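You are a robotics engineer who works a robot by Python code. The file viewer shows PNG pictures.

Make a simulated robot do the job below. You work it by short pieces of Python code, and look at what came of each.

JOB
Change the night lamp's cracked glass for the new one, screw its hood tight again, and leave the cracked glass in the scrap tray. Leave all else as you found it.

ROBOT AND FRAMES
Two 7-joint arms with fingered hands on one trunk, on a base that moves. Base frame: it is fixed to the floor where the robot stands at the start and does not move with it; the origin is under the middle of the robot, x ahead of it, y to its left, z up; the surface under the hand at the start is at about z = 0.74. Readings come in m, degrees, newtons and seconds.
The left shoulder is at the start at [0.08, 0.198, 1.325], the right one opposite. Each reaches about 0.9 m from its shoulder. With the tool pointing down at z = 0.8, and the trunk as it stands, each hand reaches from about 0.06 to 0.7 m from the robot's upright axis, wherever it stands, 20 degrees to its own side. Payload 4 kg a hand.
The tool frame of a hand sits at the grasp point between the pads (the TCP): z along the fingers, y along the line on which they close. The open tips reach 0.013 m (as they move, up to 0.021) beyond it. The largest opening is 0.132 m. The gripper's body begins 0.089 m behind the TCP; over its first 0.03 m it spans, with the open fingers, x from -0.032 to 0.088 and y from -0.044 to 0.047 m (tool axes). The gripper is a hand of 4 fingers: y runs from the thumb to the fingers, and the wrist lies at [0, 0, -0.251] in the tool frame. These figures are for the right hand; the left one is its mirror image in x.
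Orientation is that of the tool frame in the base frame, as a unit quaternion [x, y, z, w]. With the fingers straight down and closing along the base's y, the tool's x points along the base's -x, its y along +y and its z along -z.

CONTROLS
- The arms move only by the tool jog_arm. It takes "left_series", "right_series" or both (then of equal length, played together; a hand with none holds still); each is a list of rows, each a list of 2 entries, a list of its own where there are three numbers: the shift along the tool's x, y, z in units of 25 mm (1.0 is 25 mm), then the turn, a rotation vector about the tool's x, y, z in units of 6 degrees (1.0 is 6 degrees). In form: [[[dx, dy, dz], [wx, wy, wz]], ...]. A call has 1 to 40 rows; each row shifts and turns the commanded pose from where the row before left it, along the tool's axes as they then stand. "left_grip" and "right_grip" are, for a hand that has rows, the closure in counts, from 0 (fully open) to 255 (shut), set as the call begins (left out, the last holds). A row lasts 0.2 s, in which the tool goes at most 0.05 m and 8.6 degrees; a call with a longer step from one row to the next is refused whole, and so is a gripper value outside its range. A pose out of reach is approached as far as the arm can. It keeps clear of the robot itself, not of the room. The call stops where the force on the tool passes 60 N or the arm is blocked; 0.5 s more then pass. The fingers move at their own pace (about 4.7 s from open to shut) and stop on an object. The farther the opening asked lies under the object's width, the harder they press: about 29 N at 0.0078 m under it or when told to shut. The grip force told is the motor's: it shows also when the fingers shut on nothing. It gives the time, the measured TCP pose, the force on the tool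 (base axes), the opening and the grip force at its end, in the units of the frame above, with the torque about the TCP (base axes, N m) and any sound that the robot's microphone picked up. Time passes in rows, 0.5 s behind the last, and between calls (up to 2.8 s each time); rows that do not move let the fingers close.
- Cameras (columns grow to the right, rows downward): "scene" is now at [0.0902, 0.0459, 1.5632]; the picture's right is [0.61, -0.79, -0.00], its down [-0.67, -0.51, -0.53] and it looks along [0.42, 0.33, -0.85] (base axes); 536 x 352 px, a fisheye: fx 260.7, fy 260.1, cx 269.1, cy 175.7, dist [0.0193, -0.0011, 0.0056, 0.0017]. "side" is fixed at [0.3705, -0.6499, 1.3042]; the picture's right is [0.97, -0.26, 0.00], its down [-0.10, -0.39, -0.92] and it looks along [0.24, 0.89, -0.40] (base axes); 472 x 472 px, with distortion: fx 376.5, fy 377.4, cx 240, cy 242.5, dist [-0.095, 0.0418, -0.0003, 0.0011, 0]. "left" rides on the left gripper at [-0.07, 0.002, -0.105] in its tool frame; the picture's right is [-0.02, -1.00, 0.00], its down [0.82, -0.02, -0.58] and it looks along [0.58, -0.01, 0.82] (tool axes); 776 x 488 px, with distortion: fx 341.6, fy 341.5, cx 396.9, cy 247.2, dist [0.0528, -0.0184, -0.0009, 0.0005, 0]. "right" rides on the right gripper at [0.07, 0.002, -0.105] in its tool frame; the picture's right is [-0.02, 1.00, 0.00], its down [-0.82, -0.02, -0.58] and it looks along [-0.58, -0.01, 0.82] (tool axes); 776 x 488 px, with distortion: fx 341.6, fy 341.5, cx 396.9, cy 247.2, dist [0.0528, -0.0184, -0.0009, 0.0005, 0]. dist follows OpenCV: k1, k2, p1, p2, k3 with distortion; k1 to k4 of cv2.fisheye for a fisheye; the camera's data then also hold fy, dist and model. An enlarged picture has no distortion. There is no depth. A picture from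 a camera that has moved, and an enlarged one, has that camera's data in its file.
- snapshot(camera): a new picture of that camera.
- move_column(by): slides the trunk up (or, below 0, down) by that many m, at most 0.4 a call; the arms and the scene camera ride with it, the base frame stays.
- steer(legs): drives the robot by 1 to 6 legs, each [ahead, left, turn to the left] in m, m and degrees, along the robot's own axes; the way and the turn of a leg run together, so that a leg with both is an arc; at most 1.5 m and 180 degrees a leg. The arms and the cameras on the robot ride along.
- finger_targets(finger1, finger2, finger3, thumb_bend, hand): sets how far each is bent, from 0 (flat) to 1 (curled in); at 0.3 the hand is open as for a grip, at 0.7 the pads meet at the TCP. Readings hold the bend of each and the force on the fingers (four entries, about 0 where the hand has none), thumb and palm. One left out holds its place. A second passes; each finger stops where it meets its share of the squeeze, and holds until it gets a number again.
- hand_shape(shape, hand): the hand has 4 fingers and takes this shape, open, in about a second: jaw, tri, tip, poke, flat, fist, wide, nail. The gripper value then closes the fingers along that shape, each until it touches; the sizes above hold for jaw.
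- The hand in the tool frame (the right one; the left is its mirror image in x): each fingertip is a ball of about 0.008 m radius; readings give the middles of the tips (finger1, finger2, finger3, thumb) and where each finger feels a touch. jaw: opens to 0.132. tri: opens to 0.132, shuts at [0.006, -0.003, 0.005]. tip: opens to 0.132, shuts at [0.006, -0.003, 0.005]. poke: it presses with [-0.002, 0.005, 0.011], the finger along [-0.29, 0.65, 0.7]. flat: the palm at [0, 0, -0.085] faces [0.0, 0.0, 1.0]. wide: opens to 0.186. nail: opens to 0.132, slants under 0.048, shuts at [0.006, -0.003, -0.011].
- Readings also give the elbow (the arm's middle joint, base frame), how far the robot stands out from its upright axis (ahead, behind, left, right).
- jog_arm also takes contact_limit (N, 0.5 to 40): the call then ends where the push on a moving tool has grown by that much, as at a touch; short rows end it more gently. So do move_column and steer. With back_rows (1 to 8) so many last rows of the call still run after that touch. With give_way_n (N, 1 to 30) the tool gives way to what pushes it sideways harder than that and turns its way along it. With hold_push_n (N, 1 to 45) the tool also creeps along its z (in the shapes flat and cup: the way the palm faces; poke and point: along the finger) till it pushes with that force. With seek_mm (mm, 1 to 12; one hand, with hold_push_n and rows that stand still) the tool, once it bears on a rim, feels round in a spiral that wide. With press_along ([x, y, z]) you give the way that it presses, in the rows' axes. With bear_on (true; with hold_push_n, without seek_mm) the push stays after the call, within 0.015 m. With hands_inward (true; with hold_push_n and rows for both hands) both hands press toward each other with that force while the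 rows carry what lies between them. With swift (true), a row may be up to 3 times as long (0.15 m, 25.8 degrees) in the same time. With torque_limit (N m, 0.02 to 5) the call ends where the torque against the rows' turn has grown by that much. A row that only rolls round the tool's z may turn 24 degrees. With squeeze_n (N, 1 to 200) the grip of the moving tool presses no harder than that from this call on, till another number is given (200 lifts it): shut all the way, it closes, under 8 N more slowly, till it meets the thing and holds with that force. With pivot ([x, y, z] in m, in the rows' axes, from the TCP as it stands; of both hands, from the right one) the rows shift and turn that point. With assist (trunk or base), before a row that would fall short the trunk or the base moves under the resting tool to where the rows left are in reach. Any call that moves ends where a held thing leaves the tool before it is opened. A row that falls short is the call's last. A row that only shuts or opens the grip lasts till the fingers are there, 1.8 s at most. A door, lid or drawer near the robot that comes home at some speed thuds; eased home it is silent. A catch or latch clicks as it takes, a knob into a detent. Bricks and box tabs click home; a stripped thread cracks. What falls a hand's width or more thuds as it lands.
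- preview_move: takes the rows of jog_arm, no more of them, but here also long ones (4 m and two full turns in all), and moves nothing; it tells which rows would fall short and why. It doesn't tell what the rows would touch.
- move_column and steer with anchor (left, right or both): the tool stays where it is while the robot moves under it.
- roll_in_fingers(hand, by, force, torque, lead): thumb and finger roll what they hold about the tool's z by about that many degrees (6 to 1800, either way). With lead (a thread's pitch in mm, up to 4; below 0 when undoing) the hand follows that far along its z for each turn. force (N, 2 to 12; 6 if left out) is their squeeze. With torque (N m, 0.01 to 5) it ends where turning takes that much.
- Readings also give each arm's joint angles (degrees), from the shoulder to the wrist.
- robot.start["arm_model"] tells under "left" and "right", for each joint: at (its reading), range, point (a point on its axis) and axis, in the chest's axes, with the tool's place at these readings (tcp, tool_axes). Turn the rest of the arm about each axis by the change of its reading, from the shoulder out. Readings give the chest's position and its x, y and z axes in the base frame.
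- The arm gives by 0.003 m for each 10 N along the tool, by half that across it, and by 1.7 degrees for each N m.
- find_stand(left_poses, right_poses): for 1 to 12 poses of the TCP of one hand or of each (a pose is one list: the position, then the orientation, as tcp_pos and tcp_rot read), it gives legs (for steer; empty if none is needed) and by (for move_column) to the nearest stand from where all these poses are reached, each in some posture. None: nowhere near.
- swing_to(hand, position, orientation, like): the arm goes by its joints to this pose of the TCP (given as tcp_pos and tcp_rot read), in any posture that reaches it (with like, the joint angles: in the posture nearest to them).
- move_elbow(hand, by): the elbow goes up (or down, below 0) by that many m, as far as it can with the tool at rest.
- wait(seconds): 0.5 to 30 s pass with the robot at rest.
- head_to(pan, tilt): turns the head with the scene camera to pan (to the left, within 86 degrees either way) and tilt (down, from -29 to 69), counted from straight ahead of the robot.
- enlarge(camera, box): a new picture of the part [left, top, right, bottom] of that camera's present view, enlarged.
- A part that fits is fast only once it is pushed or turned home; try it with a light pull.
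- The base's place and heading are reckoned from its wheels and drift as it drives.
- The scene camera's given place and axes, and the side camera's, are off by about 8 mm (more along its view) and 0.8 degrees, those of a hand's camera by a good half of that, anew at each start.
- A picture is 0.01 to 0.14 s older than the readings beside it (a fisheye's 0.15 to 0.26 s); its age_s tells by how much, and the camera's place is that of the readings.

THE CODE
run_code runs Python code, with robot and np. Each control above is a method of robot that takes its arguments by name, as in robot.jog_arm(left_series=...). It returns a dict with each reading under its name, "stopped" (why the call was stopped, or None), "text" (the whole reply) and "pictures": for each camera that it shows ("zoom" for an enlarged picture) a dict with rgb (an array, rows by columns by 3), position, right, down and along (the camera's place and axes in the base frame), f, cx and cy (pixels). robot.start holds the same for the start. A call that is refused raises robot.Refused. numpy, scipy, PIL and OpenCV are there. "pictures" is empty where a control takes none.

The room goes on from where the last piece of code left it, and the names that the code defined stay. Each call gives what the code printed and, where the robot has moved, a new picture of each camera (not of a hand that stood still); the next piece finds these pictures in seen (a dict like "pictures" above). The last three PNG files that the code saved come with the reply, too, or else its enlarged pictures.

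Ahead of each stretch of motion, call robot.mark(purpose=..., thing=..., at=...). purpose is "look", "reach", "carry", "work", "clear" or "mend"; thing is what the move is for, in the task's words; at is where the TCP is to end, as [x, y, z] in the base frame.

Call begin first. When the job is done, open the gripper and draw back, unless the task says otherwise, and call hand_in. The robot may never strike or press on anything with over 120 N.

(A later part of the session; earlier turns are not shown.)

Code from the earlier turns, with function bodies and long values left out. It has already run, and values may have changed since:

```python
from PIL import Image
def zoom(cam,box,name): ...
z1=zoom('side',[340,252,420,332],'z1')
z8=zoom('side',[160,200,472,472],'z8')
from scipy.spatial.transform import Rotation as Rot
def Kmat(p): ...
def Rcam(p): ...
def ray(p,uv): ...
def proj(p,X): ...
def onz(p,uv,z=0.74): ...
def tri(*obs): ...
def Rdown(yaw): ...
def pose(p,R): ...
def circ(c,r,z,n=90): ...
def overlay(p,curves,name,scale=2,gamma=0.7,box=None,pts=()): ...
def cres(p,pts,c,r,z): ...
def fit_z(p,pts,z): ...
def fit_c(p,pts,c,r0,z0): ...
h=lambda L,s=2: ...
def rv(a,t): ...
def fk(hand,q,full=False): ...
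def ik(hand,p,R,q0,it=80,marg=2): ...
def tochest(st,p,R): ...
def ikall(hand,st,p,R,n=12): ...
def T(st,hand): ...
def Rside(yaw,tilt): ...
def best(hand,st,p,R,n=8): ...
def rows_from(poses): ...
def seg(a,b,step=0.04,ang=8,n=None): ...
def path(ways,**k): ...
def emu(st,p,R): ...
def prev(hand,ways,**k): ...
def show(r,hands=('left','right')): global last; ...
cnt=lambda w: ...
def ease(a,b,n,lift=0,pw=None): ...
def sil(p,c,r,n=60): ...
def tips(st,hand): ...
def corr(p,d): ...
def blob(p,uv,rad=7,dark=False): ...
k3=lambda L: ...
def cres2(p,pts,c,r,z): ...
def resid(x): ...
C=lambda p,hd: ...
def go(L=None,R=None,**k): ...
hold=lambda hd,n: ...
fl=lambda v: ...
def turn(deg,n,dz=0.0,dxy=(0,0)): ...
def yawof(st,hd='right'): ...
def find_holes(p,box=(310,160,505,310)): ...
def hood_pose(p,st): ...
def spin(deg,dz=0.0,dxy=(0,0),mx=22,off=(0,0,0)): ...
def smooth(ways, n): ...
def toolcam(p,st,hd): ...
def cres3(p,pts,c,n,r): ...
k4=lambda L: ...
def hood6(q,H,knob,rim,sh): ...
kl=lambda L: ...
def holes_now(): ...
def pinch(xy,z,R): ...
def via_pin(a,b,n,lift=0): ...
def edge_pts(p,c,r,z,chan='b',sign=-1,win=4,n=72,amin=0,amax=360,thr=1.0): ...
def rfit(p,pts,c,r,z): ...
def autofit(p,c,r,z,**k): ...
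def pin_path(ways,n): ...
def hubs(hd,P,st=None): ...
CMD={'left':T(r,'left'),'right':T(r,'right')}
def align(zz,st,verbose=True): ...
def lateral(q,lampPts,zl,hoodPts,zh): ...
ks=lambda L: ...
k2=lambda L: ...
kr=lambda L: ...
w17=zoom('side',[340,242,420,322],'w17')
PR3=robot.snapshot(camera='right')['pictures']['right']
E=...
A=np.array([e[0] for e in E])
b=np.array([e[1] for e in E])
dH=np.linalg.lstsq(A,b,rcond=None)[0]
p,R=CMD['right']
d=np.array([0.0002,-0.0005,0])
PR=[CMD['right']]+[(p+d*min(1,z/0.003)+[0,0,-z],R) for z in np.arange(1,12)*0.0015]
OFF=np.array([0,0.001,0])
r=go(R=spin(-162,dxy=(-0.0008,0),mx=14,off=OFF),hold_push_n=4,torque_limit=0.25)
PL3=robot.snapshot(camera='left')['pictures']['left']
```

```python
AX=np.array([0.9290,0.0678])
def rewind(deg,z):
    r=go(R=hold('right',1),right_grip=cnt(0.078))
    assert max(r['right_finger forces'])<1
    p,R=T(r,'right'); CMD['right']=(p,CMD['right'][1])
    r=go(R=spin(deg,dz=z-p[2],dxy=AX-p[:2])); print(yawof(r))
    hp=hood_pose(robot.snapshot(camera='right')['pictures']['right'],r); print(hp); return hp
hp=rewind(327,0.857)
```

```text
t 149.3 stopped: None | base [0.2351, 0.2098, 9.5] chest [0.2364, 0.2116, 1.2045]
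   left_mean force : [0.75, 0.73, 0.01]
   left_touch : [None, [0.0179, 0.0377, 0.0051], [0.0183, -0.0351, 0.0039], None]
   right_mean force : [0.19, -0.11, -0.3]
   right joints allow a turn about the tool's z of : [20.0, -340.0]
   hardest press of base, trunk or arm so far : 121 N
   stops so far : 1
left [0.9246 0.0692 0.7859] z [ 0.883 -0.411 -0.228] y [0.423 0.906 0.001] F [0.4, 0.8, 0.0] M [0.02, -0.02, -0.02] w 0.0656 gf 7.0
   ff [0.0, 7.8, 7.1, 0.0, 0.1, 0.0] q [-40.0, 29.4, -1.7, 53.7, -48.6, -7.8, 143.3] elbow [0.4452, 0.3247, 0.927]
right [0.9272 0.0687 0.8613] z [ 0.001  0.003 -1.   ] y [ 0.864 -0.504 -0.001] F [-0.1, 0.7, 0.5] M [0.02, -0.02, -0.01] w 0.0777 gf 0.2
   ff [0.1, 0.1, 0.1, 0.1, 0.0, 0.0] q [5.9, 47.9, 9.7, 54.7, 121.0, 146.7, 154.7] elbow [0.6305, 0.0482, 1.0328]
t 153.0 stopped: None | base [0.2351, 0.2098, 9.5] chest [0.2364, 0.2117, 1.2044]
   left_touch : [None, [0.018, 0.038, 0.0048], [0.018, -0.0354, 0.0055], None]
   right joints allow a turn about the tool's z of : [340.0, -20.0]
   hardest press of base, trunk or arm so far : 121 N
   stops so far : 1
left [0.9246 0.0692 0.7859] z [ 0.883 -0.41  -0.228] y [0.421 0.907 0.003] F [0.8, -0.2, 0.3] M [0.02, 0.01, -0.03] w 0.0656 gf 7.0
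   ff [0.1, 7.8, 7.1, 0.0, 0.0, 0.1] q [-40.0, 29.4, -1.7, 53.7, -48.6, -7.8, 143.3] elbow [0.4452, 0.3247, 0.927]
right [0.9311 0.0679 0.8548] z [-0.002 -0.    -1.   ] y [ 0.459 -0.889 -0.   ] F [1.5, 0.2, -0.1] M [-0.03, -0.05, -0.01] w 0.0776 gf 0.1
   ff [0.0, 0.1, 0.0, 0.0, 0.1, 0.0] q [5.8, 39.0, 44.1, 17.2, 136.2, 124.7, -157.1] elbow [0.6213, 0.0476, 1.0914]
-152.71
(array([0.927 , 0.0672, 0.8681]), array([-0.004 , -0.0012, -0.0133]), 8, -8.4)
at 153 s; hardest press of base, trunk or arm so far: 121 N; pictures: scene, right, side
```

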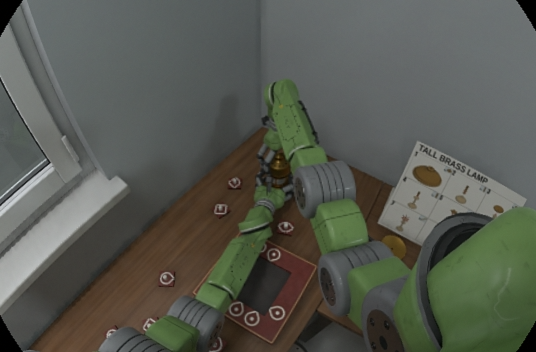

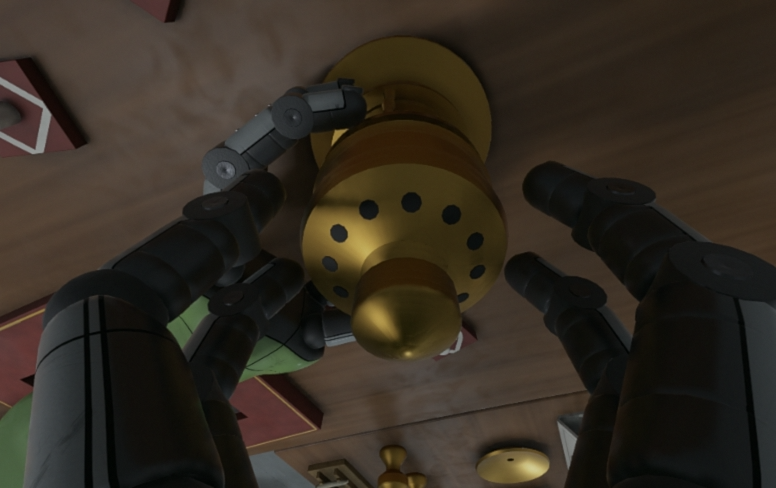

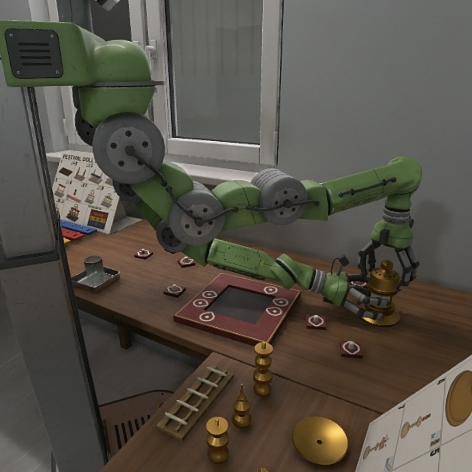

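```python
BIAS=np.array([-0.0005,0.001,0])
def regrip(hp,L=False,**k):
    p,R=CMD['right']; e=R.apply((hp[1]-BIAS)*[1,1,0])*0.45; tgt=(p+e,R)
    r=go(L=hold('left',6) if L else None,R=[CMD['right'],tgt]+[tgt]*5,right_grip=255,**k)
    hp=hood_pose(robot.snapshot(camera='right')['pictures']['right'],r); print(hp)
    off=(hp[1]-BIAS)*[1,1,0]*0.7; assert np.linalg.norm(off)<0.003; return off
OFF=regrip(hp)
r=go(R=spin(-330,mx=20,off=OFF),hold_push_n=3,torque_limit=0.25); print(yawof(r))
w21=zoom('side',[340,252,420,332],'w21')
```

```text
t 154.6 stopped: None | base [0.2351, 0.2098, 9.5] chest [0.2365, 0.2116, 1.2044]
   left_mean force : [0.85, 0.58, -0.11]
   left_touch : [None, [0.0174, 0.0374, 0.0049], [0.018, -0.0361, 0.0049], None]
   right_mean force : [0.31, -0.47, -0.07]
   right_touch : [[0.0173, 0.0333, 0.0049], [-0.0172, 0.0317, 0.0047], [-0.0167, -0.0301, 0.0052], [0.0169, -0.0305, 0.0056]]
   right joints allow a turn about the tool's z of : [340.0, -20.0]
   hardest press of base, trunk or arm so far : 121 N
   stops so far : 1
left [0.9246 0.0692 0.7858] z [ 0.883 -0.411 -0.228] y [0.423 0.906 0.001] F [0.3, -0.2, -0.3] M [0.03, 0.0, 0.0] w 0.0656 gf 7.4
   ff [0.1, 7.8, 7.0, 0.0, 0.0, 0.0] q [-40.0, 29.3, -1.6, 53.7, -48.5, -7.8, 143.2] elbow [0.4452, 0.3247, 0.927]
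right [0.9267 0.0683 0.8552] z [-0.003 -0.003 -1.   ] y [ 0.455 -0.89   0.001] F [0.2, -0.6, 0.1] M [0.03, 0.02, -0.03] w 0.0555 gf 28.8
   ff [27.1, 26.4, 24.6, 0.0, 26.6, 0.0] q [5.8, 37.9, 45.3, 17.4, 135.9, 125.2, -157.2] elbow [0.6184, 0.0497, 1.0923]
(array([0.9279, 0.0669, 0.8676]), array([ 0.0004,  0.0018, -0.0124]), 8, -8.6)
t 158.7 stopped: None | base [0.2351, 0.2098, 9.5] chest [0.2355, 0.2114, 1.2045]
   left_touch : [None, [0.0183, 0.0381, 0.0048], [0.0174, -0.0365, 0.0047], None]
   right_touch : [[0.0171, 0.0332, 0.0046], [-0.0167, 0.0325, 0.0051], [-0.0175, -0.0305, 0.0034], [0.0171, -0.0305, 0.0038]]
   right joints allow a turn about the tool's z of : [10.0, -350.0]
   hardest press of base, trunk or arm so far : 121 N
   stops so far : 1
left [0.9234 0.0681 0.7858] z [ 0.883 -0.411 -0.228] y [0.423 0.906 0.001] F [-1.5, 0.5, 0.0] M [0.0, 0.01, 0.0] w 0.0656 gf 7.4
   ff [0.0, 7.4, 7.4, 0.1, 0.1, 0.0] q [-39.9, 29.3, -1.5, 53.5, -48.3, -7.7, 143.0] elbow [0.4452, 0.3247, 0.927]
right [0.9269 0.0667 0.8527] z [-0.003 -0.004 -1.   ] y [ 0.834 -0.551 -0.   ] F [-0.3, -2.1, 3.3] M [-0.05, -0.01, 0.0] w 0.0555 gf 28.5
   ff [28.0, 28.1, 26.0, 0.0, 27.6, 0.0] q [5.9, 50.5, 2.0, 59.6, 120.7, 146.6, 158.0] elbow [0.6302, 0.0499, 1.0248]
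-123.44
w21 (472, 472, 3) {'position': array([ 0.3705, -0.6499,  1.3042]), 'right': array([ 0.9663, -0.2576,  0.    ]), 'down': array([-0.1028, -0.3855, -0.917 ]), 'along': array([ 0.2362,  0.886 , -0.399 ]), 'f': 2123.0, 'cx': -567.2, 'cy': -48.9, 'age_s': 0.024}
at 159 s; hardest press of base, trunk or arm so far: 121 N; pictures: scene, right, side, w21.png
```

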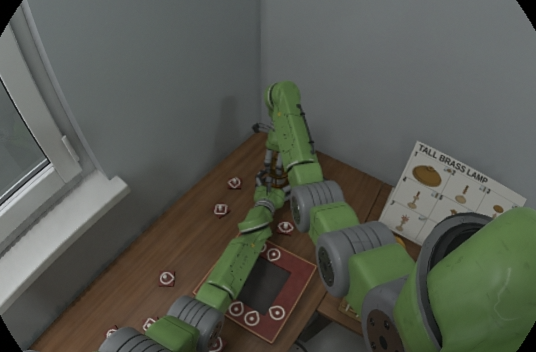

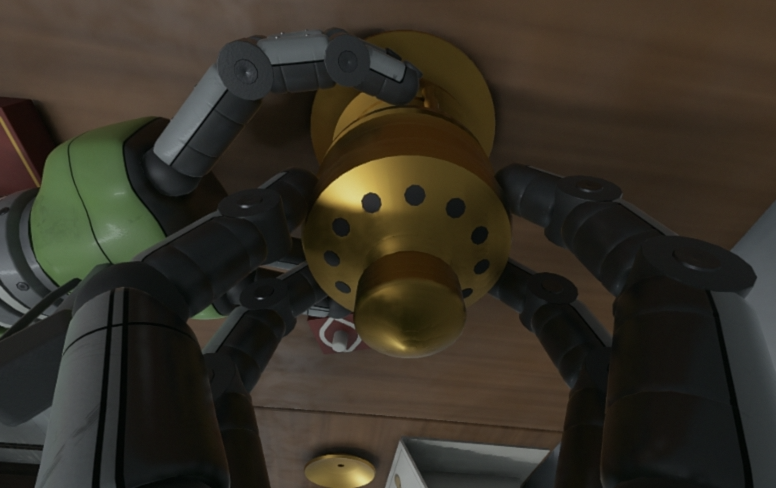

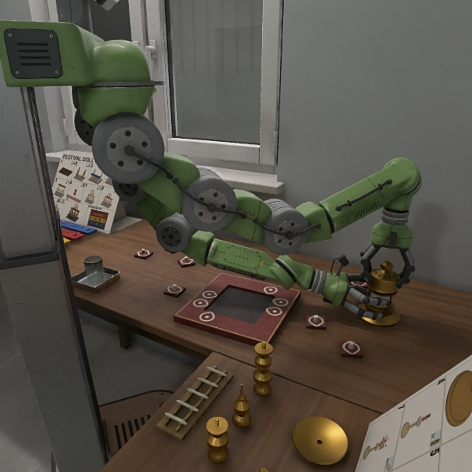

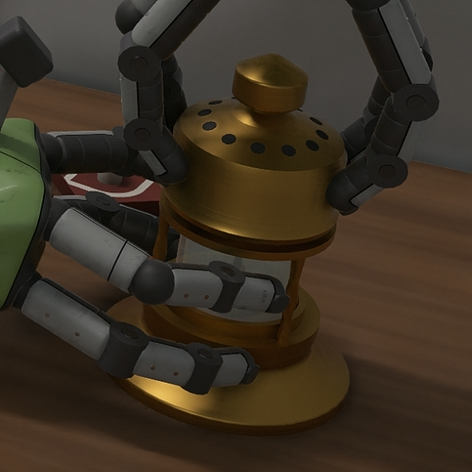

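```python
AX=np.array([0.9274,0.0675])
hp=rewind(328,0.8545)
OFF=regrip(hp)
r=go(R=spin(-328,mx=20,off=OFF),hold_push_n=3,torque_limit=0.25); print(yawof(r))
w22=zoom('side',[340,252,420,332],'w22')
```

```text
t 160.1 stopped: None | base [0.2351, 0.2098, 9.5] chest [0.236, 0.2117, 1.2044]
   left_mean force : [-1.26, 0.1, -0.12]
   left_touch : [None, [0.0176, 0.0383, 0.0047], [0.0182, -0.036, 0.0049], None]
   right_mean force : [-0.27, -0.97, 1.48]
   right joints allow a turn about the tool's z of : [10.0, -350.0]
   hardest press of base, trunk or arm so far : 121 N
   stops so far : 1
left [0.9235 0.0681 0.7857] z [ 0.882 -0.413 -0.227] y [0.424 0.906 0.003] F [-2.1, -0.2, 0.6] M [0.01, 0.06, -0.03] w 0.0656 gf 7.6
   ff [0.0, 7.1, 7.7, 0.0, 0.0, 0.1] q [-40.0, 29.3, -1.4, 53.5, -48.2, -7.7, 142.9] elbow [0.4452, 0.3247, 0.927]
right [0.9267 0.0674 0.8519] z [-0.004 -0.    -1.   ] y [ 0.838 -0.545 -0.004] F [0.4, -0.3, -1.0] M [-0.06, 0.02, 0.01] w 0.0767 gf 0.0
   ff [0.0, 0.0, 0.0, 0.0, 0.0, 0.0] q [5.8, 50.4, 2.0, 59.5, 121.0, 146.5, 157.8] elbow [0.6283, 0.0499, 1.0231]
t 163.8 stopped: None | base [0.2351, 0.2098, 9.5] chest [0.2359, 0.2117, 1.2044]
   left_touch : [None, [0.0177, 0.0376, 0.005], [0.0181, -0.0358, 0.0054], None]
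   right joints allow a turn about the tool's z of : [340.0, -20.0]
   hardest press of base, trunk or arm so far : 121 N
   stops so far : 1
left [0.9235 0.0681 0.7857] z [ 0.882 -0.413 -0.227] y [0.424 0.906 0.003] F [-0.4, 0.8, -0.7] M [0.0, -0.01, -0.03] w 0.0656 gf 7.3
   ff [0.0, 7.2, 7.6, 0.1, 0.0, 0.0] q [-40.0, 29.3, -1.5, 53.5, -48.3, -7.7, 143.0] elbow [0.4452, 0.3247, 0.927]
right [0.925  0.0673 0.8551] z [-0.003 -0.003 -1.   ] y [ 0.425 -0.905  0.001] F [-1.0, -0.1, -0.2] M [-0.02, -0.01, 0.01] w 0.0766 gf 0.1
   ff [0.0, 0.0, 0.1, 0.0, 0.0, 0.1] q [5.8, 38.1, 44.8, 17.8, 135.7, 125.6, -155.8] elbow [0.6171, 0.0481, 1.0879]
-154.82
(array([0.9255, 0.0666, 0.866 ]), array([ 0.0001,  0.0009, -0.0109]), 8, -9.1)
t 166.1 stopped: None | base [0.2351, 0.2098, 9.5] chest [0.2358, 0.2115, 1.2044]
   left_mean force : [-1.3, 0.46, -0.08]
   left_touch : [None, [0.0184, 0.0386, 0.0053], [0.0172, -0.0355, 0.0055], None]
   right_mean force : [-1.45, -0.57, -0.08]
   right_touch : [[0.0162, 0.0333, 0.0049], [-0.0159, 0.0324, 0.0041], [-0.0152, -0.0294, 0.0045], [0.0182, -0.0328, 0.0051]]
   right joints allow a turn about the tool's z of : [340.0, -20.0]
   hardest press of base, trunk or arm so far : 121 N
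   stops so far : 1
left [0.9235 0.0681 0.7857] z [ 0.883 -0.411 -0.228] y [0.423 0.906 0.001] F [-1.1, 0.3, 0.3] M [0.01, 0.04, -0.03] w 0.0656 gf 7.3
   ff [0.0, 7.3, 7.6, 0.0, 0.0, 0.0] q [-40.0, 29.3, -1.5, 53.5, -48.2, -7.7, 142.9] elbow [0.4452, 0.3247, 0.927]
right [0.925  0.0673 0.8546] z [-0.004 -0.001 -1.   ] y [ 0.422 -0.907 -0.001] F [-0.9, -0.3, -0.5] M [0.02, -0.01, 0.02] w 0.0556 gf 28.3
   ff [27.3, 26.4, 24.1, 0.1, 26.6, 0.0] q [5.8, 38.1, 44.6, 17.9, 135.8, 125.5, -155.5] elbow [0.6174, 0.0507, 1.0882]
(array([0.9263, 0.0674, 0.8661]), array([ 0.0012,  0.0004, -0.0115]), 8, -9.3)
t 170.2 stopped: None | base [0.2351, 0.2099, 9.5] chest [0.2356, 0.2114, 1.2044]
   left_touch : [None, [0.018, 0.0377, 0.0056], [0.0173, -0.036, 0.0049], None]
   right_touch : [[0.016, 0.0323, 0.0053], [-0.0158, 0.0315, 0.0049], [-0.0155, -0.0304, 0.0047], [0.0182, -0.0323, 0.0051]]
   right joints allow a turn about the tool's z of : [10.0, -350.0]
   hardest press of base, trunk or arm so far : 121 N
   stops so far : 1
left [0.9238 0.0683 0.7858] z [ 0.883 -0.411 -0.228] y [0.423 0.906 0.001] F [1.2, -0.4, 1.2] M [0.03, -0.01, -0.02] w 0.0656 gf 8.2
   ff [0.0, 7.8, 7.2, 0.0, 0.0, 0.0] q [-39.9, 29.4, -1.6, 53.5, -48.5, -7.6, 143.1] elbow [0.4452, 0.3247, 0.927]
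right [0.9275 0.0666 0.8515] z [-0.007  0.001 -1.   ] y [ 0.838 -0.545 -0.006] F [-2.8, -2.4, 1.8] M [-0.01, -0.03, -0.01] w 0.0556 gf 28.5
   ff [28.4, 27.2, 26.4, 0.1, 27.8, 0.1] q [5.9, 51.0, 1.8, 58.9, 121.2, 146.2, 157.9] elbow [0.6284, 0.049, 1.026]
-123.03
w22 (472, 472, 3) {'position': array([ 0.3705, -0.6499,  1.3042]), 'right': array([ 0.9663, -0.2576,  0.    ]), 'down': array([-0.1028, -0.3855, -0.917 ]), 'along': array([ 0.2362,  0.886 , -0.399 ]), 'f': 2123.0, 'cx': -567.2, 'cy': -48.9, 'age_s': 0.019}
at 170 s; hardest press of base, trunk or arm so far: 121 N; pictures: scene, side, w22.png
```

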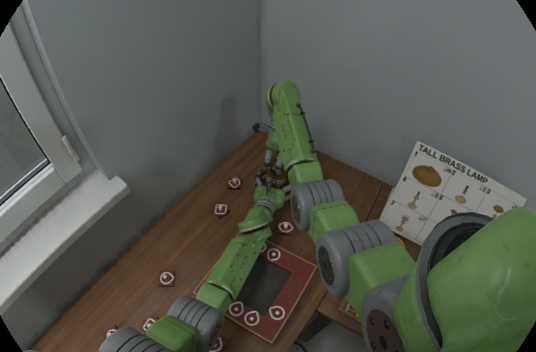

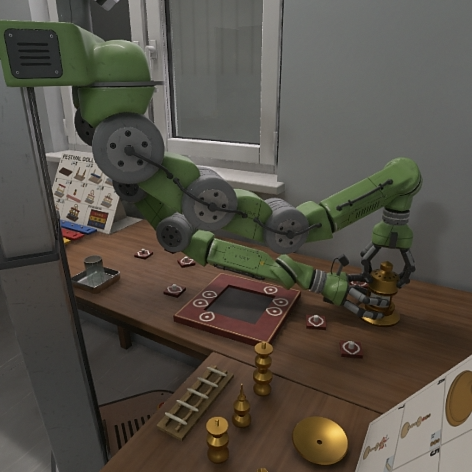

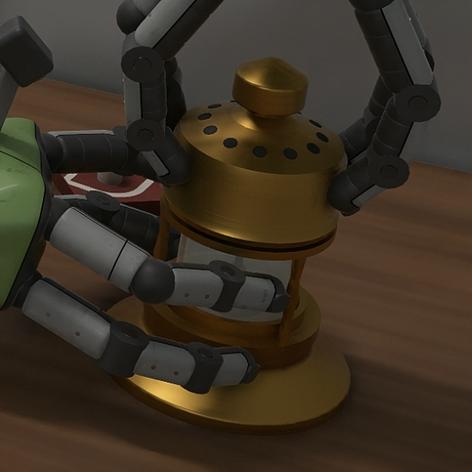

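```python
AX=np.array([0.9270,0.0672])
hp=rewind(330,0.8525)
OFF=regrip(hp)
y0=yawof(last)%360; print('start yaw',y0)
p,R=CMD['right']; c=p+R.apply(OFF); PR=[]
for a in np.cumsum([0,10]+[20]*9+[15,10,7,5]+[4]*2+[3]*23):
    Rn=R*Rot.from_euler('z',a,degrees=True); PR.append((c-Rn.apply(OFF),Rn))
r=go(R=PR,hold_push_n=3,torque_limit=0.2); print(yawof(r),'turned',y0-yawof(r))
w23=zoom('side',[340,252,420,332],'w23'); print(hood_pose(robot.snapshot(camera='right')['pictures']['right'],r))
PL4=robot.snapshot(camera='left')['pictures']['left']; overlay(PL4,[],'o2',scale=1,gamma=0.6)
```

```text
t 172.1 stopped: None | base [0.2351, 0.2098, 9.5] chest [0.2363, 0.2117, 1.2044]
   left_mean force : [0.08, 0.71, 0.04]
   left_touch : [None, [0.0175, 0.0377, 0.0046], [0.0182, -0.0361, 0.0053], None]
   right_mean force : [-0.07, 0.02, 0.73]
   right joints allow a turn about the tool's z of : [10.0, -350.0]
   hardest press of base, trunk or arm so far : 121 N
   stops so far : 1
left [0.9238 0.0683 0.7857] z [ 0.882 -0.413 -0.227] y [0.424 0.906 0.003] F [-0.6, 0.3, 0.3] M [0.01, -0.02, -0.04] w 0.0656 gf 7.3
   ff [0.0, 7.9, 7.2, 0.0, 0.1, 0.1] q [-39.9, 29.3, -1.5, 53.5, -48.3, -7.7, 143.0] elbow [0.4452, 0.3247, 0.927]
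right [0.9273 0.0662 0.851 ] z [-0.007  0.001 -1.   ] y [ 0.838 -0.545 -0.006] F [-0.3, 0.5, 0.6] M [0.03, 0.04, 0.03] w 0.0788 gf 0.0
   ff [0.0, 0.0, 0.0, 0.1, 0.1, 0.1] q [6.0, 50.7, 2.0, 59.0, 121.1, 146.4, 157.7] elbow [0.6284, 0.049, 1.026]
t 175.7 stopped: None | base [0.2351, 0.2098, 9.5] chest [0.2362, 0.2117, 1.2044]
   left_touch : [None, [0.0181, 0.0379, 0.005], [0.0179, -0.0364, 0.0044], None]
   right joints allow a turn about the tool's z of : [340.0, -20.0]
   hardest press of base, trunk or arm so far : 121 N
   stops so far : 1
left [0.9238 0.0683 0.7857] z [ 0.882 -0.413 -0.227] y [0.424 0.906 0.003] F [-0.2, 0.8, 0.0] M [0.04, -0.01, -0.02] w 0.0656 gf 7.6
   ff [0.1, 7.8, 7.1, 0.1, 0.0, 0.0] q [-39.9, 29.3, -1.5, 53.5, -48.4, -7.7, 143.0] elbow [0.4452, 0.3247, 0.927]
right [0.9267 0.068  0.8519] z [-0.004 -0.001 -1.   ] y [ 0.462 -0.887 -0.001] F [0.9, -0.6, 0.5] M [0.0, 0.02, 0.03] w 0.0787 gf 0.1
   ff [0.0, 0.0, 0.0, 0.1, 0.1, 0.0] q [5.8, 37.7, 45.0, 17.8, 135.9, 125.2, -157.6] elbow [0.6179, 0.047, 1.0867]
-152.46
(array([0.928, 0.067, 0.865]), array([ 0.0007,  0.0015, -0.0131]), 8, -7.5)
t 178.1 stopped: None | base [0.2351, 0.2098, 9.5] chest [0.2363, 0.2116, 1.2044]
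   left_mean force : [0.05, 1.3, -0.1]
   left_touch : [None, [0.0175, 0.0378, 0.005], [0.0172, -0.0361, 0.0048], None]
   right_mean force : [-1.0, -0.39, -0.08]
   right_touch : [[0.0155, 0.0326, 0.0049], [-0.0161, 0.0318, 0.0055], [-0.0156, -0.0308, 0.005], [0.0169, -0.0307, 0.005]]
   right joints allow a turn about the tool's z of : [340.0, -20.0]
   hardest press of base, trunk or arm so far : 121 N
   stops so far : 1
left [0.9239 0.0682 0.7857] z [ 0.882 -0.413 -0.227] y [0.424 0.906 0.003] F [0.6, 1.0, 0.3] M [0.05, 0.01, -0.03] w 0.0656 gf 7.3
   ff [0.1, 7.9, 6.9, 0.0, 0.0, 0.0] q [-39.9, 29.3, -1.5, 53.5, -48.3, -7.7, 143.0] elbow [0.4452, 0.3247, 0.927]
right [0.9278 0.0672 0.8512] z [-0.003 -0.003 -1.   ] y [ 0.453 -0.891  0.001] F [-2.1, -1.7, 1.0] M [-0.06, -0.02, -0.01] w 0.0549 gf 28.3
   ff [28.0, 27.8, 25.1, 0.0, 28.4, 0.1] q [5.7, 38.1, 44.4, 17.8, 135.9, 125.0, -157.1] elbow [0.6172, 0.0485, 1.0869]
(array([0.9273, 0.0672, 0.8648]), array([-0.0005, -0.0002, -0.0136]), 8, -7.8)
start yaw 206.96
t 185.5 stopped: stopped in row 27 (right hand): the torque grew by the amount asked; the commanded pose is now the measured one | base [0.2351, 0.2099, 9.5] chest [0.2361, 0.2112, 1.2049]
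   left_touch : [None, [0.0174, 0.039, 0.0046], [0.0184, -0.0351, 0.0049], None]
   right_touch : [[0.0158, 0.0334, 0.0052], [-0.0165, 0.0311, 0.0054], [-0.0159, -0.0313, 0.0055], [0.0179, -0.0306, 0.0053]]
   right joints allow a turn about the tool's z of : [80.0, -280.0]
   hardest press of base, trunk or arm so far : 121 N
   stops so far : 1
   stopped in row 27 (right hand) : the torque grew by the amount asked; the commanded pose is now the measured one
left [0.9244 0.0691 0.7859] z [ 0.882 -0.414 -0.227] y [0.426 0.905 0.004] F [-0.1, 1.2, 1.3] M [0.02, -0.02, -0.09] w 0.0656 gf 6.8
   ff [0.0, 7.9, 6.7, 0.0, 0.0, 0.1] q [-39.9, 29.6, -2.0, 53.5, -49.0, -7.4, 143.4] elbow [0.4457, 0.324, 0.9256]
right [0.9278 0.0679 0.8503] z [ 0.002 -0.001 -1.   ] y [0.816 0.578 0.001] F [-0.2, 0.2, 1.2] M [-0.01, 0.08, -0.09] w 0.0553 gf 29.1
   ff [29.7, 28.0, 27.0, 0.0, 29.1, 0.0] q [5.8, 47.8, 8.7, 54.3, 123.3, 143.4, 91.8] elbow [0.6287, 0.0499, 1.0293]
-54.67 turned 261.63
w23 (472, 472, 3) {'position': array([ 0.3705, -0.6499,  1.3042]), 'right': array([ 0.9663, -0.2576,  0.    ]), 'down': array([-0.1028, -0.3855, -0.917 ]), 'along': array([ 0.2362,  0.886 , -0.399 ]), 'f': 2123.0, 'cx': -567.2, 'cy': -48.9, 'age_s': 0.03}
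(array([0.9299, 0.0688, 0.8632]), array([-0.0005,  0.0022, -0.0129]), 7, 0.3)
at 185 s; hardest press of base, trunk or arm so far: 121 N; pictures: scene, right, side, w23.png, o2.png
```

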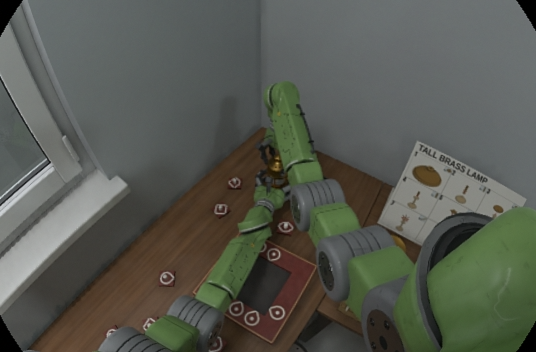

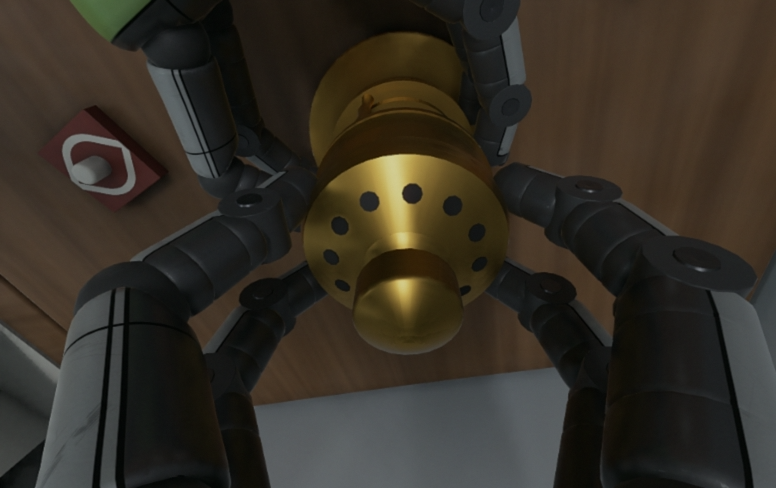

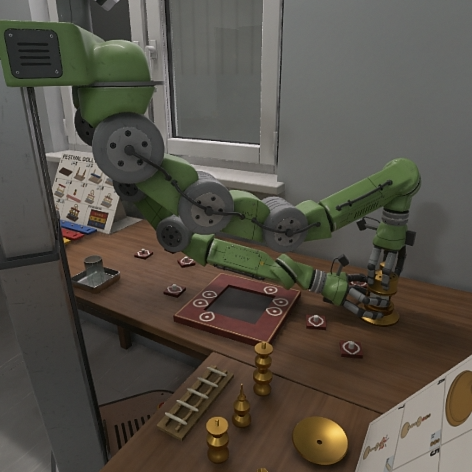

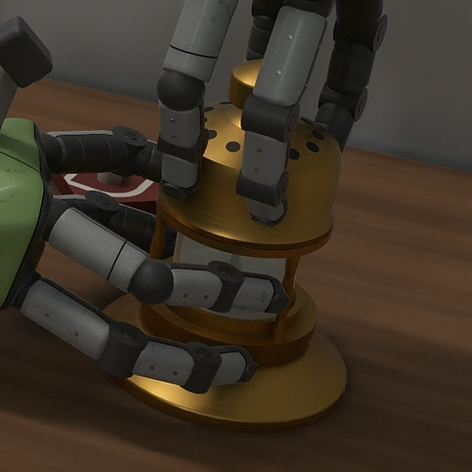

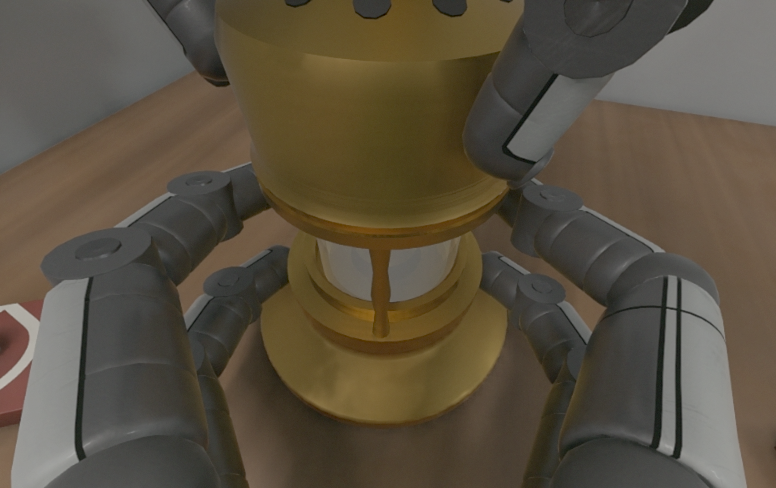

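```python
def rel_angle(p,post,hs):
    q=C(p,'left'); H=np.array(hs,float)
    f,pts=autofit(q,onz(q,(385,328),0.7455),0.055,0.7455,chan='gold',win=8,amin=95,amax=215); c=f[0][:2]
    a=lambda uv,z:np.degrees(np.arctan2(*(onz(q,uv,z)[:2]-c)[::-1]))%360
    print(f,'post',a(post,0.775),'holes',[a(u,0.862) for u in H])
CMD['left']=T(last,'left')
r=go(hold('left',10),left_grip=cnt(0.058),squeeze_n=24); print(r['left_fingertips'])
```

```text
t 188.4 stopped: None | base [0.2351, 0.2098, 9.5] chest [0.2365, 0.2114, 1.205]
   left_mean force : [1.57, 2.27, 0.39]
   left_touch : [None, [0.0182, 0.0383, 0.0055], [0.0183, -0.0371, 0.0066], None]
   right_mean force : [-1.84, 0.25, 1.38]
   right_touch : [[0.0171, 0.0331, 0.0051], [-0.0148, 0.0314, 0.0056], [-0.016, -0.0313, 0.0056], [0.0162, -0.0324, 0.0051]]
   left joints allow a turn about the tool's z of : [360.0, -30.0]
   hardest press of base, trunk or arm so far : 121 N
   stops so far : 1
left [0.925  0.0706 0.7857] z [ 0.883 -0.412 -0.225] y [0.424 0.906 0.003] F [3.8, 3.0, 0.4] M [0.01, -0.07, -0.08] w 0.0612 gf 0.1
   ff [0.0, 15.8, 11.4, 0.0, 0.1, 0.1] q [-39.8, 29.7, -2.2, 53.6, -49.3, -7.5, 143.7] elbow [0.4457, 0.324, 0.9256]
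right [0.9277 0.0677 0.8502] z [ 0.001 -0.003 -1.   ] y [ 0.816  0.578 -0.001] F [-2.6, 0.1, 1.5] M [-0.01, 0.05, -0.08] w 0.0555 gf 29.1
   ff [29.4, 28.1, 29.0, 0.0, 31.7, 0.0] q [5.8, 47.6, 8.9, 54.4, 123.2, 143.6, 91.6] elbow [0.624, 0.0504, 1.0275]
[[-0.0177, 0.0374, 0.0057], [0.0179, 0.0415, 0.0055], [0.0177, -0.0426, 0.0052], [-0.0178, -0.0375, 0.0051]]
at 188 s; hardest press of base, trunk or arm so far: 121 N; pictures: scene, left, side
```

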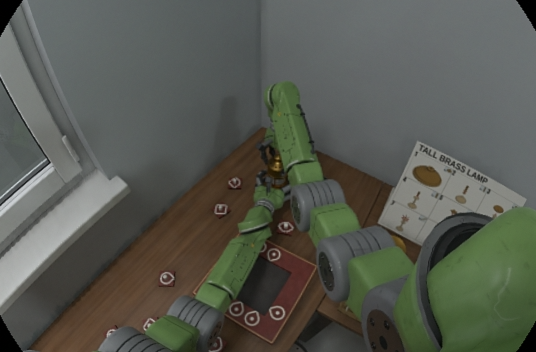

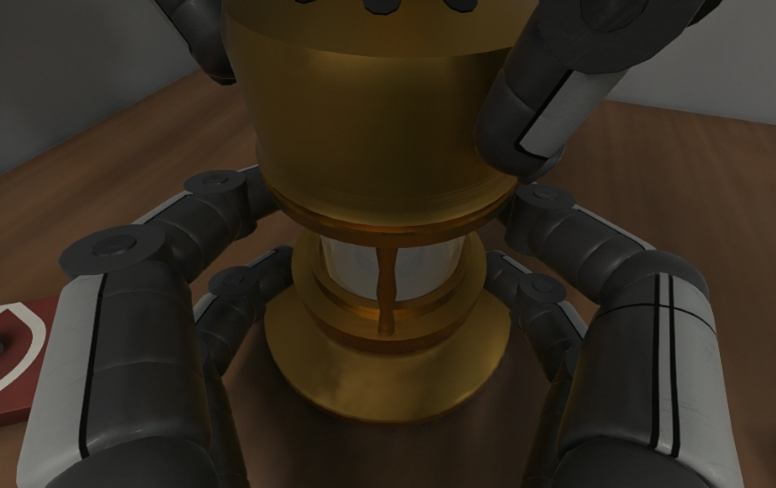

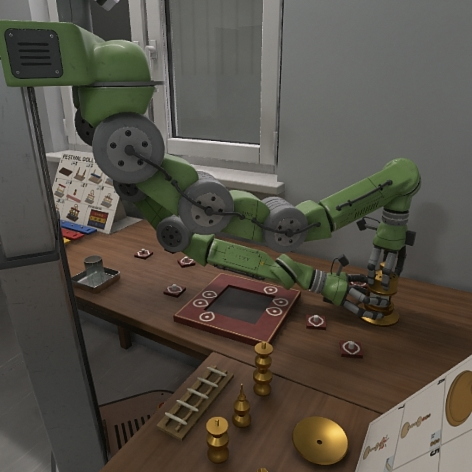

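```python
PLa=seen['left']
def creep(deg,n):
    p,R=CMD['right']; c=p+R.apply(OFF); out=[]
    for a in list(np.linspace(0,deg,n+1))+[deg]*2:
        Rn=R*Rot.from_euler('z',a,degrees=True); out.append((c-Rn.apply(OFF),Rn))
    return out
robot.mark(purpose='work',thing="night lamp's hood",at=[0.9277,0.0677,0.850])
r=go(R=creep(5,5),torque_limit=0.55); print(yawof(r))
PLb=robot.snapshot(camera='left')['pictures']['left']; overlay(PLb,[],'o2',scale=1,gamma=0.6)
w24=zoom('side',[340,252,420,332],'w24')
```

```text
t 190.2 stopped: stopped in row 5 (right hand): the torque grew by the amount asked; the commanded pose is now the measured one | base [0.2351, 0.2098, 9.5] chest [0.2356, 0.2115, 1.205]
   left_touch : [None, [0.0181, 0.0362, 0.0047], [0.0179, -0.0371, 0.0042], None]
   right_touch : [[0.0169, 0.0331, 0.0048], [-0.016, 0.0303, 0.0052], [-0.0159, -0.0314, 0.0047], [0.0162, -0.0318, 0.0042]]
   right joints allow a turn about the tool's z of : [80.0, -280.0]
   hardest press of base, trunk or arm so far : 121 N
   stops so far : 1
   stopped in row 5 (right hand) : the torque grew by the amount asked; the commanded pose is now the measured one
left [0.9254 0.0701 0.7853] z [ 0.879 -0.421 -0.224] y [0.434 0.901 0.007] F [-0.9, 2.1, 3.8] M [0.03, 0.05, -0.18] w 0.0614 gf 0.0
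   ff [0.0, 21.9, 19.6, 0.0, 0.0, 0.1] q [-39.4, 29.6, -1.4, 52.3, -48.3, -6.1, 141.7] elbow [0.4477, 0.3223, 0.9318]
right [0.9269 0.0674 0.851 ] z [ 0.001 -0.003 -1.   ] y [ 0.834  0.551 -0.001] F [-1.3, -0.2, 0.2] M [0.0, -0.01, 0.28] w 0.0556 gf 28.4
   ff [29.7, 25.9, 31.2, 0.1, 30.9, 0.0] q [5.9, 48.1, 8.4, 54.2, 123.3, 143.4, 93.8] elbow [0.6269, 0.0494, 1.0324]
-56.56
w24 (472, 472, 3) {'position': array([ 0.3705, -0.6499,  1.3042]), 'right': array([ 0.9663, -0.2576,  0.    ]), 'down': array([-0.1028, -0.3855, -0.917 ]), 'along': array([ 0.2362,  0.886 , -0.399 ]), 'f': 2123.0, 'cx': -567.2, 'cy': -48.9, 'age_s': 0.052}
at 190 s; hardest press of base, trunk or arm so far: 121 N; pictures: scene, side, o2.png, w24.png
```

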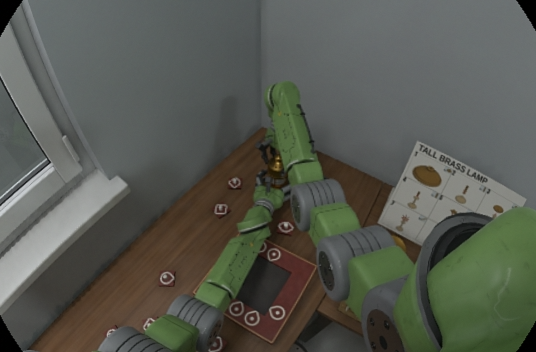

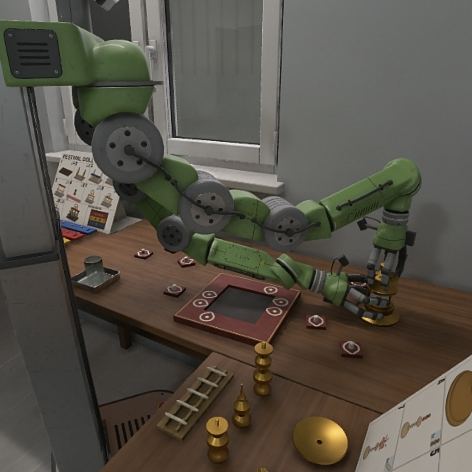

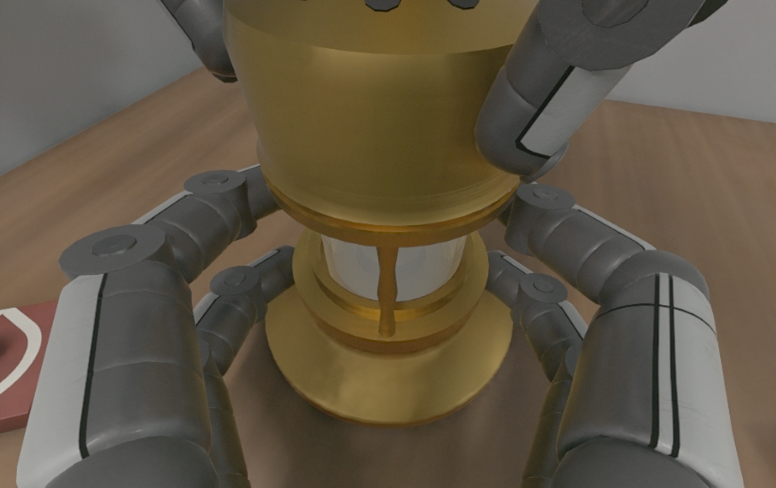

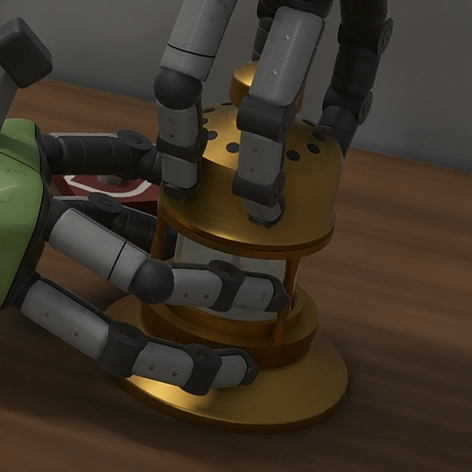

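```python
robot.mark(purpose='clear',thing='night lamp',at=[0.84,-0.06,0.97])
r=go(hold('left',1),hold('right',1),left_grip=cnt(0.098),right_grip=cnt(0.088),squeeze_n=200); print(r['left_fingertips'],r['right_fingertips'])
assert max(r['left_finger forces']+r['right_finger forces'])<1 and min(abs(t[1]) for t in r['left_fingertips'])>0.05 and min(abs(t[1]) for t in r['right_fingertips'])>0.046
p,R=CMD['right']; PR=smooth([(p,R),(p+[0,0,0.035],R),(p+[0,0,0.07],R),([0.905,0.03,0.955],R),([0.83,-0.05,0.97],R)],11)
p,R=CMD['left']; z=R.apply([0,0,1]); PL=smooth([(p,R),(p-0.04*z+[0,0,0.006],Rside(-25,16)),(p-0.08*z+[0,0,0.018],Rside(-25,21)),([0.79,0.17,0.88],Rside(-25,32))],11); hubs('left',PL); hubs('right',PR)
txt=robot.preview_move(left_series=rows_from(PL),right_series=rows_from(PR))['text']; print(txt); assert 'every row' in txt
r=go(PL,PR)
f1=zoom('side',[340,252,420,332],'f1'); f2=zoom('left',[330,20,560,250],'f2'); f3=zoom('side',[55,235,135,315],'f3')
```

```text
t 192.7 stopped: None | base [0.2352, 0.2098, 9.5] chest [0.2358, 0.2119, 1.2048]
   left_mean force : [-1.46, 1.46, 1.85]
   right_mean force : [-0.42, -0.07, 0.11]
   left joints allow a turn about the tool's z of : [360.0, -30.0]
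   right joints allow a turn about the tool's z of : [80.0, -280.0]
   hardest press of base, trunk or arm so far : 121 N
   stops so far : 1
left [0.926  0.0701 0.785 ] z [ 0.878 -0.421 -0.226] y [0.434 0.901 0.006] F [-0.6, 0.0, -0.4] M [0.0, -0.02, 0.0] w 0.0946 gf 0.1
   ff [0.1, 0.0, 0.0, 0.1, 0.0, 0.0] q [-39.4, 29.4, -1.1, 52.3, -48.0, -6.1, 141.5] elbow [0.4444, 0.3254, 0.9272]
right [0.9294 0.0676 0.851 ] z [-0.002 -0.004 -1.   ] y [ 0.841  0.541 -0.004] F [1.2, 0.0, -0.3] M [0.0, 0.02, 0.0] w 0.0853 gf 0.0
   ff [0.0, 0.0, 0.0, 0.0, 0.0, 0.0] q [5.9, 48.0, 8.4, 54.3, 123.2, 143.5, 94.2] elbow [0.6269, 0.0494, 1.0324]
[[-0.0175, 0.0558, 0.0048], [0.0173, 0.056, 0.0057], [0.0178, -0.0557, 0.0055], [-0.018, -0.0568, 0.0042]] [[0.0181, 0.0518, 0.0048], [-0.0181, 0.0523, 0.0051], [-0.0179, -0.0513, 0.0056], [0.0194, -0.0523, 0.0043]]
0 [-40.  29.  -2.  53. -49.  -8. 143.] 0.0002 [ 0.1428  0.1444 -0.146 ]
2 [-40.  17.  15.  53. -27. -12. 124.] 0.0002 [ 0.1171  0.1655 -0.1603]
4 [-41.   3.  30.  60.  -9. -25. 113.] 0.0001 [ 0.0855  0.192  -0.1675]
6 [-40.  -7.  38.  69.   0. -39. 111.] 0.0 [ 0.0643  0.2101 -0.1666]
8 [-39. -14.  46.  76.   8. -52. 110.] 0.0 [ 0.0468  0.2238 -0.1624]
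10 [-37. -20.  51.  81.  15. -63. 110.] 0.0 [ 0.0339  0.2314 -0.1579]
11 [-36. -21.  52.  82.  16. -65. 110.] 0.0002 [ 0.0315  0.2325 -0.1569]
0 [  6.  47.   9.  55. 123. 144.  93.] 0.0001 [ 0.2024 -0.2101 -0.1134]
2 [  6.  47.  13.  54. 118. 150.  88.] 0.0 [ 0.2025 -0.2101 -0.1133]
4 [  6.  47.  24.  47. 107. 162.  78.] 0.0002 [ 0.2015 -0.2104 -0.1144]
6 [ 10.  36.  52.  30. 108. 162.  74.] 0.0 [ 0.1766 -0.2146 -0.1357]
8 [ 14.  27.  69.  22. 107. 162.  70.] 0.0 [ 0.1521 -0.2158 -0.1501]
10 [ 18.  18.  83.  17. 107. 162.  66.] 0.0 [ 0.1275 -0.2133 -0.16  ]
11 [ 19.  16.  86.  16. 107. 162.  65.] 0.0 [ 0.122  -0.2123 -0.1616]
every row is in reach
left fingertips at the last pose, as now bent (base frame): [[0.828, 0.216, 0.891], [0.811, 0.224, 0.86], [0.763, 0.123, 0.861], [0.78, 0.114, 0.891]]
right fingertips at the last pose, as now bent (base frame): [[0.864, -0.006, 0.964], [0.884, -0.037, 0.964], [0.796, -0.093, 0.964], [0.776, -0.062, 0.965]]
t 196.1 stopped: None | base [0.2351, 0.2098, 9.5] chest [0.2345, 0.2121, 1.2093]
   left joints allow a turn about the tool's z of : [280.0, -60.0]
   right joints allow a turn about the tool's z of : [100.0, -250.0]
   hardest press of base, trunk or arm so far : 121 N
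   stops so far : 1
left [0.7922 0.1729 0.8792] z [ 0.769 -0.365 -0.524] y [0.429 0.903 0.   ] F [-0.8, -0.5, -0.1] M [-0.01, 0.01, 0.0] w 0.0948 gf 0.1
   ff [0.0, 0.0, 0.0, 0.0, 0.1, 0.1] q [-35.6, -23.5, 57.6, 77.0, 15.8, -61.7, 107.3] elbow [0.3281, 0.3942, 0.9355]
right [ 0.8305 -0.0493  0.9696] z [-0.002 -0.004 -1.   ] y [ 0.841  0.541 -0.004] F [-0.7, -0.1, 0.2] M [0.0, 0.01, 0.02] w 0.0854 gf 0.1
   ff [0.0, 0.1, 0.0, 0.1, 0.0, 0.0] q [18.8, 15.3, 83.8, 19.2, 104.6, 164.9, 62.7] elbow [0.5491, 0.0003, 1.1087]
f1 (472, 472, 3) {'position': array([ 0.3705, -0.6499,  1.3042]), 'right': array([ 0.9663, -0.2576,  0.    ]), 'down': array([-0.1028, -0.3855, -0.917 ]), 'along': array([ 0.2362,  0.886 , -0.399 ]), 'f': 2123.0, 'cx': -567.2, 'cy': -48.9, 'age_s': 0.043}
f2 (487, 776, 3) {'position': array([0.746 , 0.1956, 0.9937]), 'right': array([-0.4164, -0.909 ,  0.0189]), 'down': array([-0.8396,  0.3765, -0.3915]), 'along': array([ 0.3488, -0.1789, -0.9199]), 'f': 739.0, 'cx': 285.8, 'cy': 481.1, 'age_s': 0.04}
f3 (472, 472, 3) {'position': array([ 0.3705, -0.6499,  1.3042]), 'right': array([ 0.9663, -0.2576,  0.    ]), 'down': array([-0.1028, -0.3855, -0.917 ]), 'along': array([ 0.2362,  0.886 , -0.399 ]), 'f': 2112.0, 'cx': 1065.6, 'cy': 48.9, 'age_s': 0.043}
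at 196 s; hardest press of base, trunk or arm so far: 121 N; pictures: scene, right, left, side, f1.png, f2.png, f3.png
```

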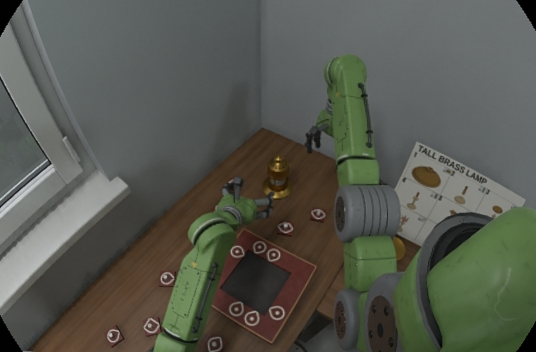

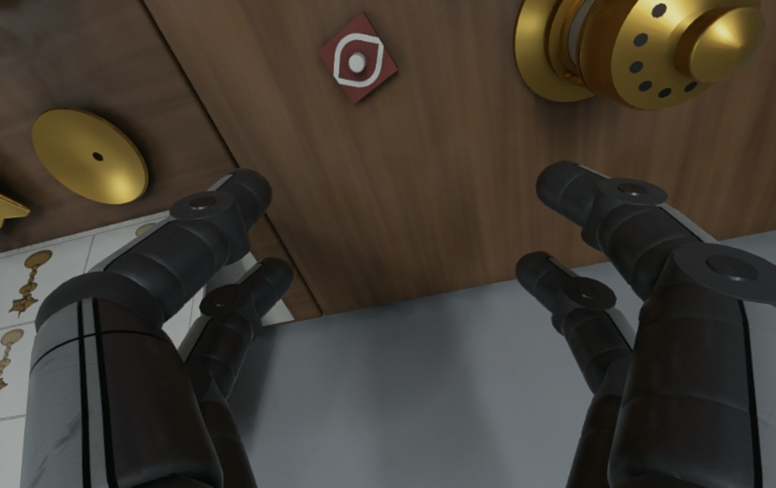

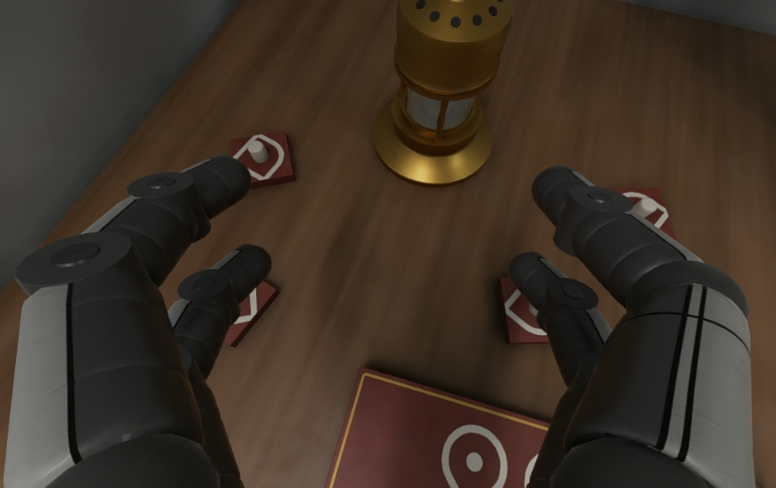

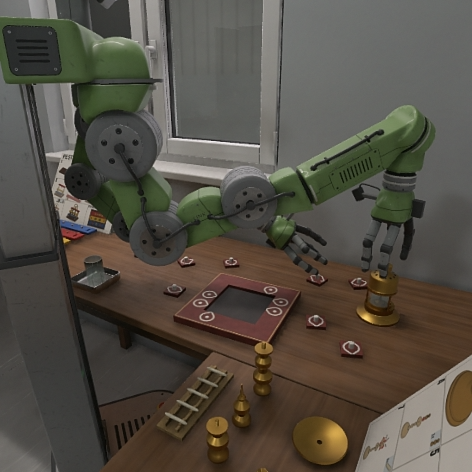

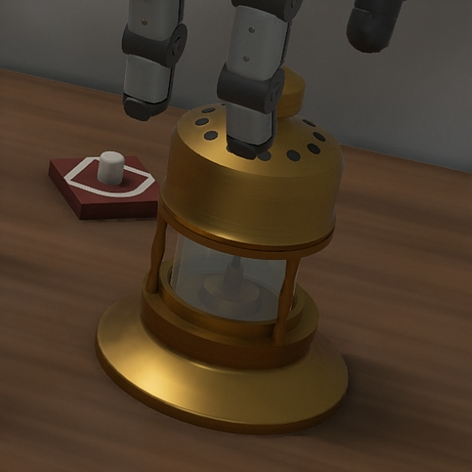

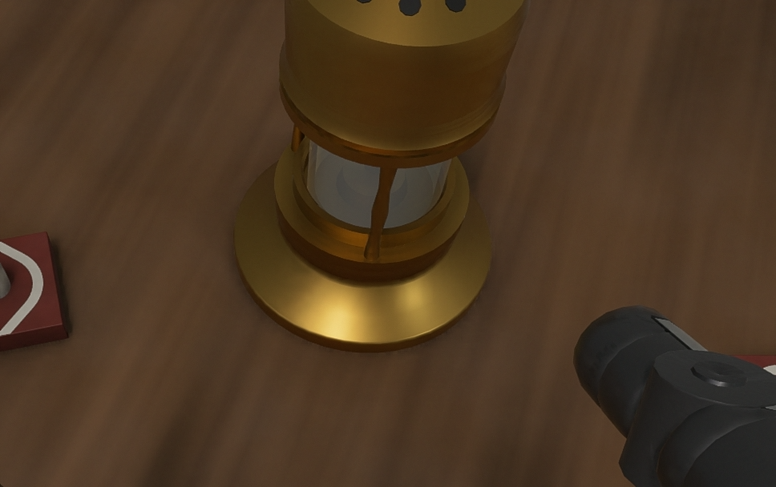

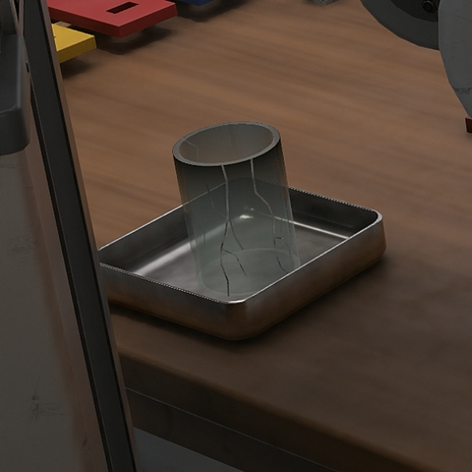

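```python
f4=zoom('side',[160,200,472,472],'f4')
Image.fromarray(np.hstack([z8['rgb'],f4['rgb']])).save('o1.png')
a=np.hstack([z1['rgb'][150:360,130:360],f1['rgb'][150:360,130:360]]); a=(255*(a/255.)**0.65).astype(np.uint8)
Image.fromarray(a).resize((1380,630),Image.LANCZOS).save('o2.png')
```

```text
f4 (472, 472, 3) {'position': array([ 0.3705, -0.6499,  1.3042]), 'right': array([ 0.9663, -0.2576,  0.    ]), 'down': array([-0.1028, -0.3855, -0.917 ]), 'along': array([ 0.2362,  0.886 , -0.399 ]), 'f': 543.9, 'cx': 120.0, 'cy': 102.1, 'age_s': 0.043}
at 196 s; hardest press of base, trunk or arm so far: 121 N; pictures: f4.png, o1.png, o2.png
```

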